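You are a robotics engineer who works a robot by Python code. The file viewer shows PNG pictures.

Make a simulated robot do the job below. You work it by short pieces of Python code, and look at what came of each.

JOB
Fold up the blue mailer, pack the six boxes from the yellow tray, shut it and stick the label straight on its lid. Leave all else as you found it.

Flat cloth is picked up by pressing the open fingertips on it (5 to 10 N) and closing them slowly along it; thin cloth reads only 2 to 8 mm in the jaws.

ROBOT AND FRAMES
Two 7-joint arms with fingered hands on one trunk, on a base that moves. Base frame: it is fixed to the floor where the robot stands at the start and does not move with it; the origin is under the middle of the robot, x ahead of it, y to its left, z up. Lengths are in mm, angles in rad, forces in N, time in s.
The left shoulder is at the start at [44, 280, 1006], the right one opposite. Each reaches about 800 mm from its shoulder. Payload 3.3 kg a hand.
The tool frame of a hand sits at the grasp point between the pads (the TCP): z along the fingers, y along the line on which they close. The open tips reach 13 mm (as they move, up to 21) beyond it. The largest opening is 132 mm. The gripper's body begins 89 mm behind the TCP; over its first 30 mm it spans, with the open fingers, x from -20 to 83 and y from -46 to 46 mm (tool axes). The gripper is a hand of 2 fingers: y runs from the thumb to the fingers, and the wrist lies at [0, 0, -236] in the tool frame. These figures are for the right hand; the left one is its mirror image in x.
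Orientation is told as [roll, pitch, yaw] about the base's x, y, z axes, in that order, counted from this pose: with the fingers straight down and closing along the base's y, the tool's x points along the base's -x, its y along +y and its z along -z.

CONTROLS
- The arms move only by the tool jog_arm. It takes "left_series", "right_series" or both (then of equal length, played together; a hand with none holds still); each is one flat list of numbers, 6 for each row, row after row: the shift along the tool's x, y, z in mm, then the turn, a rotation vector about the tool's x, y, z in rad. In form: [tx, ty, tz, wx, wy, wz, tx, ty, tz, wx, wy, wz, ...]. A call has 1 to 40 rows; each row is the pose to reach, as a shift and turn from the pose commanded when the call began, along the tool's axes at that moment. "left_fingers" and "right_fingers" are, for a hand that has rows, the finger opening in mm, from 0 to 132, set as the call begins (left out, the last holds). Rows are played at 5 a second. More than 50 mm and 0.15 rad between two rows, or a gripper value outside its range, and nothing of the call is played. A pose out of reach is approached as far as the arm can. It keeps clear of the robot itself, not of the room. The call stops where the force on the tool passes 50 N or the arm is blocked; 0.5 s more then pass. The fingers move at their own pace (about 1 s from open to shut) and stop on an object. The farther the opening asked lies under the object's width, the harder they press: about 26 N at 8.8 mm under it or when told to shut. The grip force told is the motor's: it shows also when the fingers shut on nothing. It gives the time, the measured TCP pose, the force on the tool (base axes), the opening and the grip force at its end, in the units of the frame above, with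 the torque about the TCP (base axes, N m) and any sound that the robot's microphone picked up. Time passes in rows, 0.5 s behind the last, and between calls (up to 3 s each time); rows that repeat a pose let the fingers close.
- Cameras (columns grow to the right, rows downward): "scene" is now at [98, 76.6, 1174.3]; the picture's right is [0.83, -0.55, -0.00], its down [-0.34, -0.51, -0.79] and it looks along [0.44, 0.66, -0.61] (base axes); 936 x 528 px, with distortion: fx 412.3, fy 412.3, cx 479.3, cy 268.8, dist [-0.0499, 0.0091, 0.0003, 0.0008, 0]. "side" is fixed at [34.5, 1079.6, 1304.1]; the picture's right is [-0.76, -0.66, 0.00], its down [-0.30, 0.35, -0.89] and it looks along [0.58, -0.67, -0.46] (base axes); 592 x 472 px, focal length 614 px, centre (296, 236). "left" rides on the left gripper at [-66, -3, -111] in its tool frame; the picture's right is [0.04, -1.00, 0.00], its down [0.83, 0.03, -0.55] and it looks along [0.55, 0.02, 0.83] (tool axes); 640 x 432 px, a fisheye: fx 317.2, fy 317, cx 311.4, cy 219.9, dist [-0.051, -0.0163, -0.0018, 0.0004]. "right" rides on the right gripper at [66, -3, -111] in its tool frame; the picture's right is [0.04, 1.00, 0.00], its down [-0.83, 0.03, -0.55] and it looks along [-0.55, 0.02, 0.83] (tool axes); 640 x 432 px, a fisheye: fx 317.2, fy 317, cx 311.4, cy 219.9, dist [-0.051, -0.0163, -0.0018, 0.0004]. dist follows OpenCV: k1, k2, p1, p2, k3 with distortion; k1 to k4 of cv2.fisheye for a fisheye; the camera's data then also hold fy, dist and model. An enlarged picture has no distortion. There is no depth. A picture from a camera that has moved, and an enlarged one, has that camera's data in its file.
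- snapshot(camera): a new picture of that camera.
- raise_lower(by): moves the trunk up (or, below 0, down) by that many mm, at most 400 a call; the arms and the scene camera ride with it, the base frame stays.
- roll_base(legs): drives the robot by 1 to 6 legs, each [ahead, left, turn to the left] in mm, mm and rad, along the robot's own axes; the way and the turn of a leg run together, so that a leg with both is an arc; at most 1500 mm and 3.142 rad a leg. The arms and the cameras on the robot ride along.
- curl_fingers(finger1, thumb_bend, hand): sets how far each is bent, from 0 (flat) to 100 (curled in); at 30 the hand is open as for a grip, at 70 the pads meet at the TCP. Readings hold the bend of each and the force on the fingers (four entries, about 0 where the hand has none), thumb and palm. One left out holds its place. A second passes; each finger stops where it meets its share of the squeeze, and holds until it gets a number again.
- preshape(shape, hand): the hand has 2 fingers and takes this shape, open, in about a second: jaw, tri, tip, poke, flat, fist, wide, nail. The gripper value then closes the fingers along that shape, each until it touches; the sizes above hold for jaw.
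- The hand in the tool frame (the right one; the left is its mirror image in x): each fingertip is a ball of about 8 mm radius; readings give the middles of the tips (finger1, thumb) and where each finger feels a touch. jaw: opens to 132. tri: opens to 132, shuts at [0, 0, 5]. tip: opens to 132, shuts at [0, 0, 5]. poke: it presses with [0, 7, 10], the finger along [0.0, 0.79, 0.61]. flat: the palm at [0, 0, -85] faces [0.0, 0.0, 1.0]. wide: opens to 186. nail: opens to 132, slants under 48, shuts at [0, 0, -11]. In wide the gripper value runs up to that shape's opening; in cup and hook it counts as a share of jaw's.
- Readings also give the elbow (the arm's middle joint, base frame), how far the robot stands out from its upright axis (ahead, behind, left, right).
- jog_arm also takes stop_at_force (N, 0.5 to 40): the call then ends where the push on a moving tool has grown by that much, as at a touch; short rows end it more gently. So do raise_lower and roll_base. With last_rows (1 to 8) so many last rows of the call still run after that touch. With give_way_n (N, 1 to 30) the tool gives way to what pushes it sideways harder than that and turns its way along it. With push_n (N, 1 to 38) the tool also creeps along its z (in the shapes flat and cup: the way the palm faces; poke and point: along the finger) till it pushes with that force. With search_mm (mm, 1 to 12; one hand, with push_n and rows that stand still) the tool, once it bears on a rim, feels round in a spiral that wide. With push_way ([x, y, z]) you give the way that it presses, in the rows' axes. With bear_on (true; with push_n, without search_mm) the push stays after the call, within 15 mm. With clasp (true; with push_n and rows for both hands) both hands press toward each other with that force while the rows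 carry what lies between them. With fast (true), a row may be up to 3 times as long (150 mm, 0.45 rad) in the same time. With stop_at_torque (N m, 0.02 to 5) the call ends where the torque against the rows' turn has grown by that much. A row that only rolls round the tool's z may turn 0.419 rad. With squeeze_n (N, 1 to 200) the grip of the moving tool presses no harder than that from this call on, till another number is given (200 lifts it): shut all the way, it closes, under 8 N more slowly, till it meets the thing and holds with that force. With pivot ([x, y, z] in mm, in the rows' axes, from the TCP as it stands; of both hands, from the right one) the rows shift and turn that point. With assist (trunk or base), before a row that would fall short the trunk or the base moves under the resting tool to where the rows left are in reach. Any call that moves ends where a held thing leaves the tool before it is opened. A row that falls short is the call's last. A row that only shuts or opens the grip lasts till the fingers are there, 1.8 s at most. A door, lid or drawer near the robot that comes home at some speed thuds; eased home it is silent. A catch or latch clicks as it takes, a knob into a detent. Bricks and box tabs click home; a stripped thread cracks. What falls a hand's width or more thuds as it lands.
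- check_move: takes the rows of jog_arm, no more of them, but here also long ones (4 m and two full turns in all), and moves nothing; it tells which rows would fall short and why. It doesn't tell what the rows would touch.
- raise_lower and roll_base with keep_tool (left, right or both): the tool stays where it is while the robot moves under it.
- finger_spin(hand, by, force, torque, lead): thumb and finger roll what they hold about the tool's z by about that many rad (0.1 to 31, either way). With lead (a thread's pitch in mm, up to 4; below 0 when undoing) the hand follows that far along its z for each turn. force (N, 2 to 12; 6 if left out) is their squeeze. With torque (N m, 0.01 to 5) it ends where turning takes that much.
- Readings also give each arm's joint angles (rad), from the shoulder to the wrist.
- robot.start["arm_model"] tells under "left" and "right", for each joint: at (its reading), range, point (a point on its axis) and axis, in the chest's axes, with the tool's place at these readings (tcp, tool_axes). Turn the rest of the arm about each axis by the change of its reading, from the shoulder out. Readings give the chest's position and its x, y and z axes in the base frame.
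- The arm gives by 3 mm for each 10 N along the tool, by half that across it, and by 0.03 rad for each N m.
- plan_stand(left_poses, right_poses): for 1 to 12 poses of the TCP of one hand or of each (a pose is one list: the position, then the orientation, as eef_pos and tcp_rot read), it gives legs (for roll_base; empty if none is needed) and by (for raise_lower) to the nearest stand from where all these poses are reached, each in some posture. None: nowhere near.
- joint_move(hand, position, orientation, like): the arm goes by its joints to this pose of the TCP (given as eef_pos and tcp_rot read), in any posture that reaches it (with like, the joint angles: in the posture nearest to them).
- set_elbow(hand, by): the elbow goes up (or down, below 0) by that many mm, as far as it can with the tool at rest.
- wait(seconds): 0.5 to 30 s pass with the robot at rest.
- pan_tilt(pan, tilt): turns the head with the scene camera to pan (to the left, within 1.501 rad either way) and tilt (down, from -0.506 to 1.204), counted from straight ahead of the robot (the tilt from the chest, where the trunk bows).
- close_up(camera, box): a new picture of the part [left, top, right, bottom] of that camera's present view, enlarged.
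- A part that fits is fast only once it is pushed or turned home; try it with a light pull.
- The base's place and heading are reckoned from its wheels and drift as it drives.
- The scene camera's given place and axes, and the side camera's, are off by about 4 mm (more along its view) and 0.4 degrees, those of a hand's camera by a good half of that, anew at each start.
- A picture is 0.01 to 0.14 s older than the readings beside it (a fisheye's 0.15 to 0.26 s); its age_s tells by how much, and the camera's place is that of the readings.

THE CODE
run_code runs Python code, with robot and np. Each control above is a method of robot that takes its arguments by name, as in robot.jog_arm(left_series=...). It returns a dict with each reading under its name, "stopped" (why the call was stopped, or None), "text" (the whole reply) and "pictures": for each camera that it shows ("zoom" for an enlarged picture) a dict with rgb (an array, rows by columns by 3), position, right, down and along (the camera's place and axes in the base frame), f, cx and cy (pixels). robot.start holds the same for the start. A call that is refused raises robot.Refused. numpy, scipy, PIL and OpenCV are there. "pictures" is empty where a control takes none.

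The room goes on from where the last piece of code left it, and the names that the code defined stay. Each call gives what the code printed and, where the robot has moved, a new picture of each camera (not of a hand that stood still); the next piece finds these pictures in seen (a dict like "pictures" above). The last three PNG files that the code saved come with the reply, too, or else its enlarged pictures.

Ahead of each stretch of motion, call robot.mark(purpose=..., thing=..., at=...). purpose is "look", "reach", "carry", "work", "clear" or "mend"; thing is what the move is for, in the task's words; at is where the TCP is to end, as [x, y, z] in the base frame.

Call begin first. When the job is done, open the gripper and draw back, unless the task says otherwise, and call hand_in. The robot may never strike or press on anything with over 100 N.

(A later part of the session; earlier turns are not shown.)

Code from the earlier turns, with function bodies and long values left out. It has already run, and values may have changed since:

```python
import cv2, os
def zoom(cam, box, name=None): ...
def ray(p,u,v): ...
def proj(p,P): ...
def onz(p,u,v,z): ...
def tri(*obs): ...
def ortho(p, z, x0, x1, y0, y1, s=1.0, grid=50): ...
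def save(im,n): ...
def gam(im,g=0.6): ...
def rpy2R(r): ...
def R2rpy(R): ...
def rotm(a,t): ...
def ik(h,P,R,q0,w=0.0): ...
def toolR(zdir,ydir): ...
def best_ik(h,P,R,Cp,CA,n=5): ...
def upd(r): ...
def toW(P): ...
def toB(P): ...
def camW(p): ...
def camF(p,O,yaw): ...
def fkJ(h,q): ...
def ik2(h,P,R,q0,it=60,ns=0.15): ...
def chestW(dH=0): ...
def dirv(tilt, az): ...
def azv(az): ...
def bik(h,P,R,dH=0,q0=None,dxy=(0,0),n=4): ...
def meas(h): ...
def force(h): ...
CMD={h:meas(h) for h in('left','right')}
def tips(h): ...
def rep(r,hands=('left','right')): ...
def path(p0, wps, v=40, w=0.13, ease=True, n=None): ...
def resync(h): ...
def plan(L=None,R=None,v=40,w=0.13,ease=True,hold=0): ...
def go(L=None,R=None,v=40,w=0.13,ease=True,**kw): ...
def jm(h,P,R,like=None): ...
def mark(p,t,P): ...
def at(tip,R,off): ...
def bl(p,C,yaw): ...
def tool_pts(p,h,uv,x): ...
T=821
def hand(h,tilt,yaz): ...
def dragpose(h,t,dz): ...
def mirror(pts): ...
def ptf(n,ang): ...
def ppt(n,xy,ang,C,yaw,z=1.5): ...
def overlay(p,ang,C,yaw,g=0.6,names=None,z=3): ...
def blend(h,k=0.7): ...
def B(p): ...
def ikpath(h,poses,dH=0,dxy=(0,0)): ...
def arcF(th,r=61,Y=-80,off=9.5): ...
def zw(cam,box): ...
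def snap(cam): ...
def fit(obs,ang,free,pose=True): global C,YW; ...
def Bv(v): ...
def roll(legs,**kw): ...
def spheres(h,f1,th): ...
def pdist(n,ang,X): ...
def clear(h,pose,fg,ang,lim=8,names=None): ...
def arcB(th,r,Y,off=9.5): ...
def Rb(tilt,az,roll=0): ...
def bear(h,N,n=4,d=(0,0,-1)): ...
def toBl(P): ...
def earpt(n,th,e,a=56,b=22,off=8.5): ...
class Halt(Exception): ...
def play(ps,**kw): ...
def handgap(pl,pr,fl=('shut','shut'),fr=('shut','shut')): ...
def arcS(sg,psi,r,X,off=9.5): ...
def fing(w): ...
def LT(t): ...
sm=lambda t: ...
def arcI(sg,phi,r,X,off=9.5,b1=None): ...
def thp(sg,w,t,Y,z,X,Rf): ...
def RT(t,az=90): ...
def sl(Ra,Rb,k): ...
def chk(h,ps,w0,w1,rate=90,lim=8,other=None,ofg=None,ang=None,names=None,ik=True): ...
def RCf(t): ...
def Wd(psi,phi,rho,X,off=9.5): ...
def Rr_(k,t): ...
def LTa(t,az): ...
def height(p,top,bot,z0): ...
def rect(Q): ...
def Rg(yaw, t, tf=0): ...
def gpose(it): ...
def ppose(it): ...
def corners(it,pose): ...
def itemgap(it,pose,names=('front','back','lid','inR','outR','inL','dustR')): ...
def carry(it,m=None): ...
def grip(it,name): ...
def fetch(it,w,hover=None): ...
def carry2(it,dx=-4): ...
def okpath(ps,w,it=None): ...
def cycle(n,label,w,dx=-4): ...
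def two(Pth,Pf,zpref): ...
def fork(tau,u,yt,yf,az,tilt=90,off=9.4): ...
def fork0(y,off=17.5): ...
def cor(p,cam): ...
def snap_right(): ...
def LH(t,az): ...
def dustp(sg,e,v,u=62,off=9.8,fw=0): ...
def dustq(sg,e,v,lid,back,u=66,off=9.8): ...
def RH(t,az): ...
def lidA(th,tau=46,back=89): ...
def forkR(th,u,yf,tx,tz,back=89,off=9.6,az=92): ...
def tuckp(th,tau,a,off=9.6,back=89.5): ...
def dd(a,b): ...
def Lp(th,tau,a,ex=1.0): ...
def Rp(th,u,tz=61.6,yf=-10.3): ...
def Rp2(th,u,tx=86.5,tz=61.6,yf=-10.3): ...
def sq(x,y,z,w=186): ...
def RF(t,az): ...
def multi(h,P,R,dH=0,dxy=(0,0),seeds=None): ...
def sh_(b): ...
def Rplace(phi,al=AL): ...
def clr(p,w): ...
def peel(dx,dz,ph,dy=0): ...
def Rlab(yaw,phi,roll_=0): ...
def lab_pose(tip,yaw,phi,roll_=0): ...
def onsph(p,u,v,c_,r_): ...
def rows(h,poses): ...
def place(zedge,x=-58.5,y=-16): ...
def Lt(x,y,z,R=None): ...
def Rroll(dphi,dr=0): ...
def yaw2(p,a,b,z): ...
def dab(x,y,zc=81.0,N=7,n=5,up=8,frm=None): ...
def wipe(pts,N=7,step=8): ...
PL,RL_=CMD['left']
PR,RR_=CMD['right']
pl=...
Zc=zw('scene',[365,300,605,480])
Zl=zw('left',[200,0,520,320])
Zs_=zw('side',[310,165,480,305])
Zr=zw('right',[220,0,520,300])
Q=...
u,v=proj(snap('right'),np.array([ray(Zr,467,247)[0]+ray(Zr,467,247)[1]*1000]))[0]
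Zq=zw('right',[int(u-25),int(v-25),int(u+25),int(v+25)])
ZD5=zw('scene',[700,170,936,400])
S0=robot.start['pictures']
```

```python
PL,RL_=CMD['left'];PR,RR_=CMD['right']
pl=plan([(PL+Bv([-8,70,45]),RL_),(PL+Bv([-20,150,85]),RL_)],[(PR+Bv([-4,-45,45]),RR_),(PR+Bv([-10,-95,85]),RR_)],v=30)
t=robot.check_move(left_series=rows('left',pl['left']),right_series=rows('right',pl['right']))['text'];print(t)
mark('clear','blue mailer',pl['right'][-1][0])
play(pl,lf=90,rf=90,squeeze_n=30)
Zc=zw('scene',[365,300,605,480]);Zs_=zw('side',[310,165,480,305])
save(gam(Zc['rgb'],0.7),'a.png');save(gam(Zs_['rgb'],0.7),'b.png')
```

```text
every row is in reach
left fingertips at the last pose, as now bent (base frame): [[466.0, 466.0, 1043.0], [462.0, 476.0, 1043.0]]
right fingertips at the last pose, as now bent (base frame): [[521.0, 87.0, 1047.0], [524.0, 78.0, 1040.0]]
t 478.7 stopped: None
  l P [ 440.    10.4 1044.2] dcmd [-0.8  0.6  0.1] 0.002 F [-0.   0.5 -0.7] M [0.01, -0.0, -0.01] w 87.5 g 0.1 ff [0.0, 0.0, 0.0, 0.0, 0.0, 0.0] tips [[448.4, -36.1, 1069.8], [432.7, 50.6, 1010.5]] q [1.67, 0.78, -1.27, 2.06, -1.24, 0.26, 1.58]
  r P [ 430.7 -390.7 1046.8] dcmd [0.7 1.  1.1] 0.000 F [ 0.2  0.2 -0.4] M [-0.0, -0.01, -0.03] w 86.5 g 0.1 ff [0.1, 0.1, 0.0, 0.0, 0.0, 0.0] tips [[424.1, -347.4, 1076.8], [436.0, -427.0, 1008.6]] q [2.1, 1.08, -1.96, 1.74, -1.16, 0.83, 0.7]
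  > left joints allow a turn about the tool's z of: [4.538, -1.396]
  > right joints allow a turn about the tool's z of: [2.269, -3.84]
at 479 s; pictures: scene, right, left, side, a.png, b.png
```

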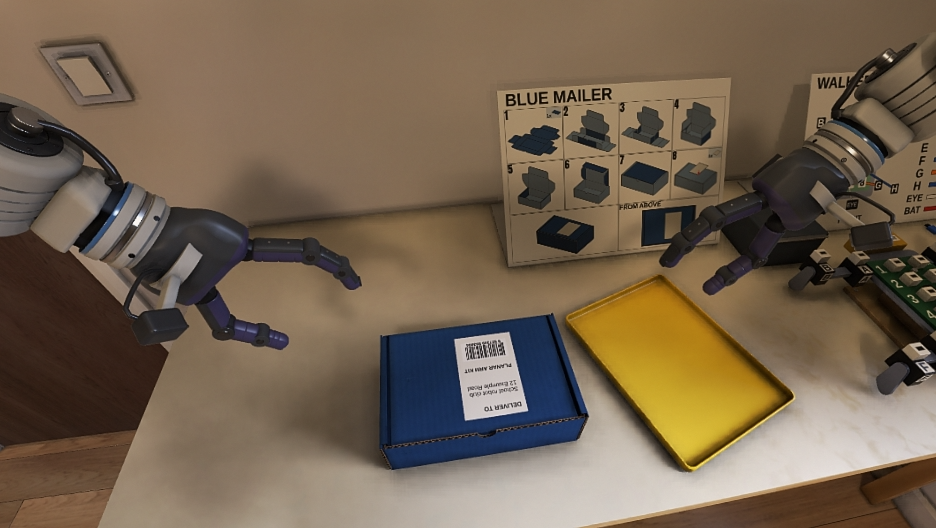

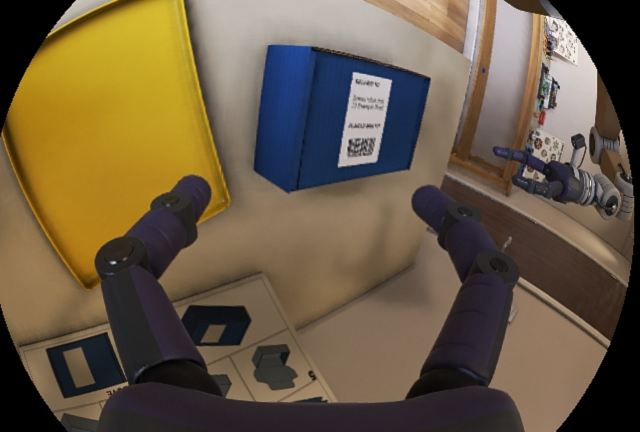

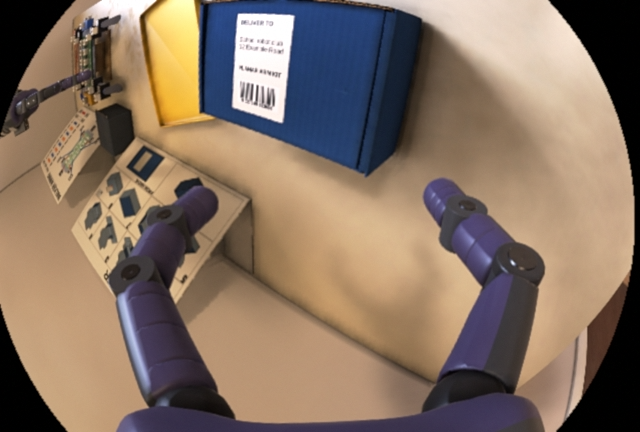

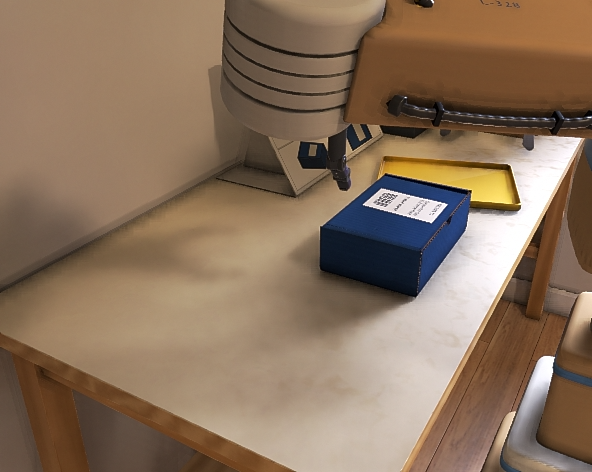

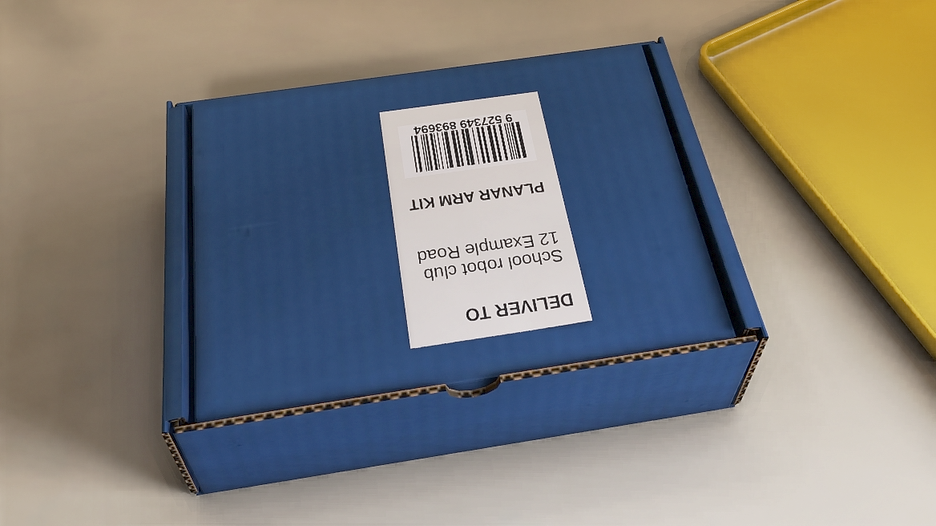

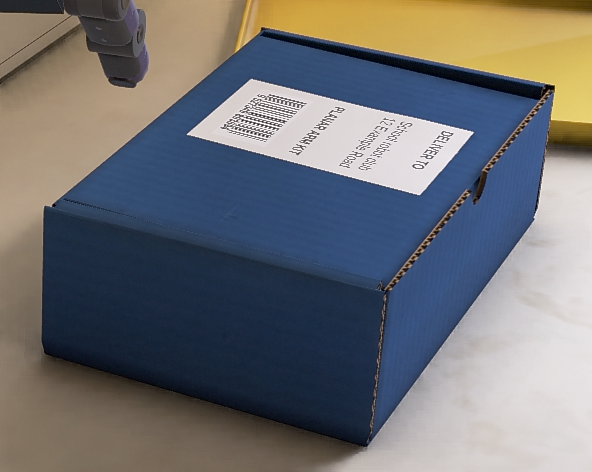

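```python
r=upd(robot.wait(seconds=6))
Zs2=zw('side',[310,165,480,305])
d=np.abs(cv2.GaussianBlur(Zs2['rgb'],(5,5),0).astype(int)-cv2.GaussianBlur(Zs_['rgb'],(5,5),0).astype(int)).max(2)
print(d[100:].max(),(d[100:]>25).sum(),[l for l in r['text'].split('\n') if 'sound' in l])
Zl=zw('left',[195,0,430,190]);save(gam(Zs2['rgb'],0.7),'a.png');save(gam(Zl['rgb'],0.8),'b.png')
```

```text
3 0 []
at 485 s; pictures: scene, side, a.png, b.png
```

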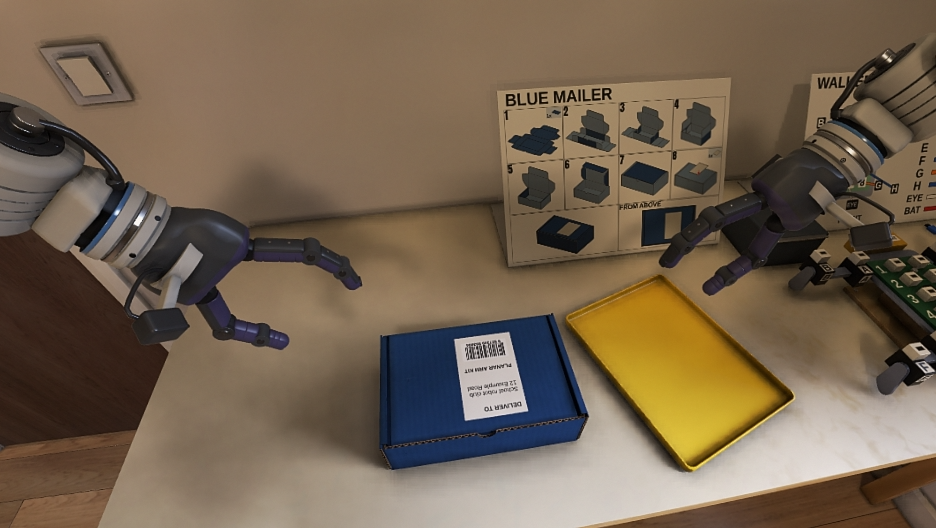

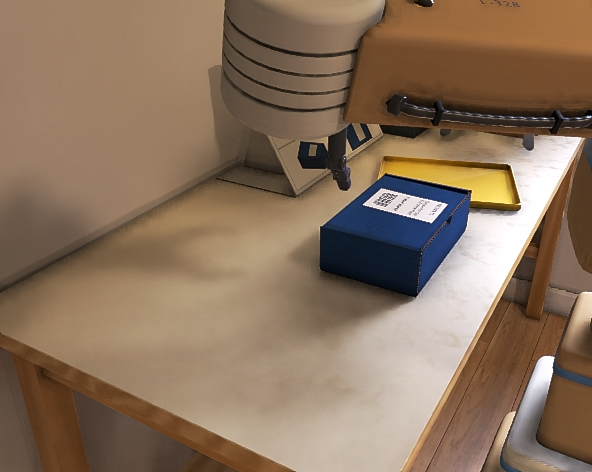

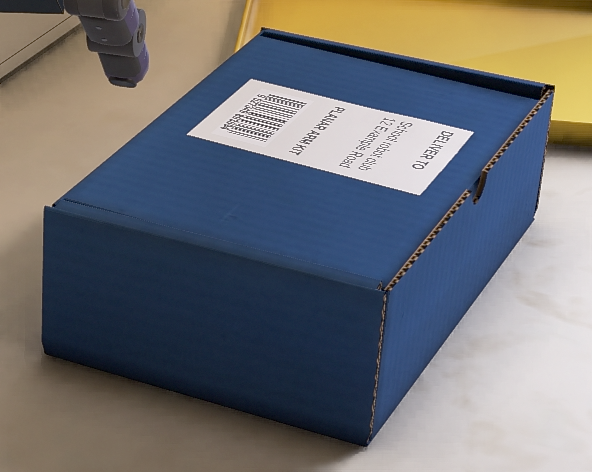

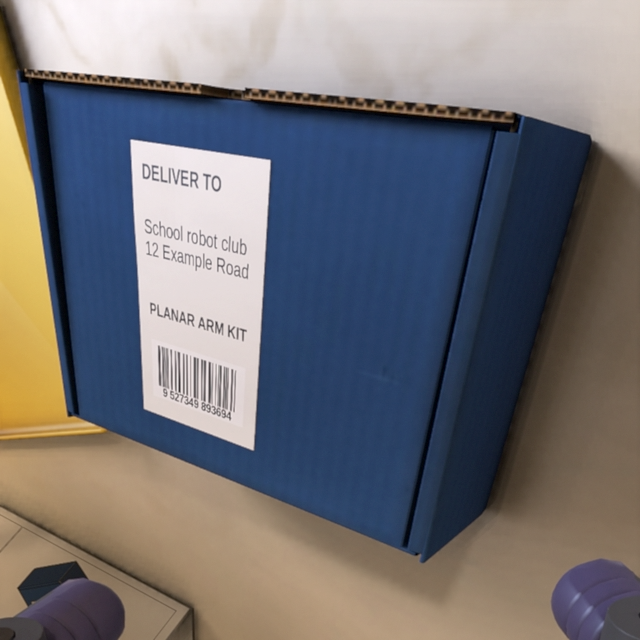

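Request:
hand_in()

```text
Handed in.
```

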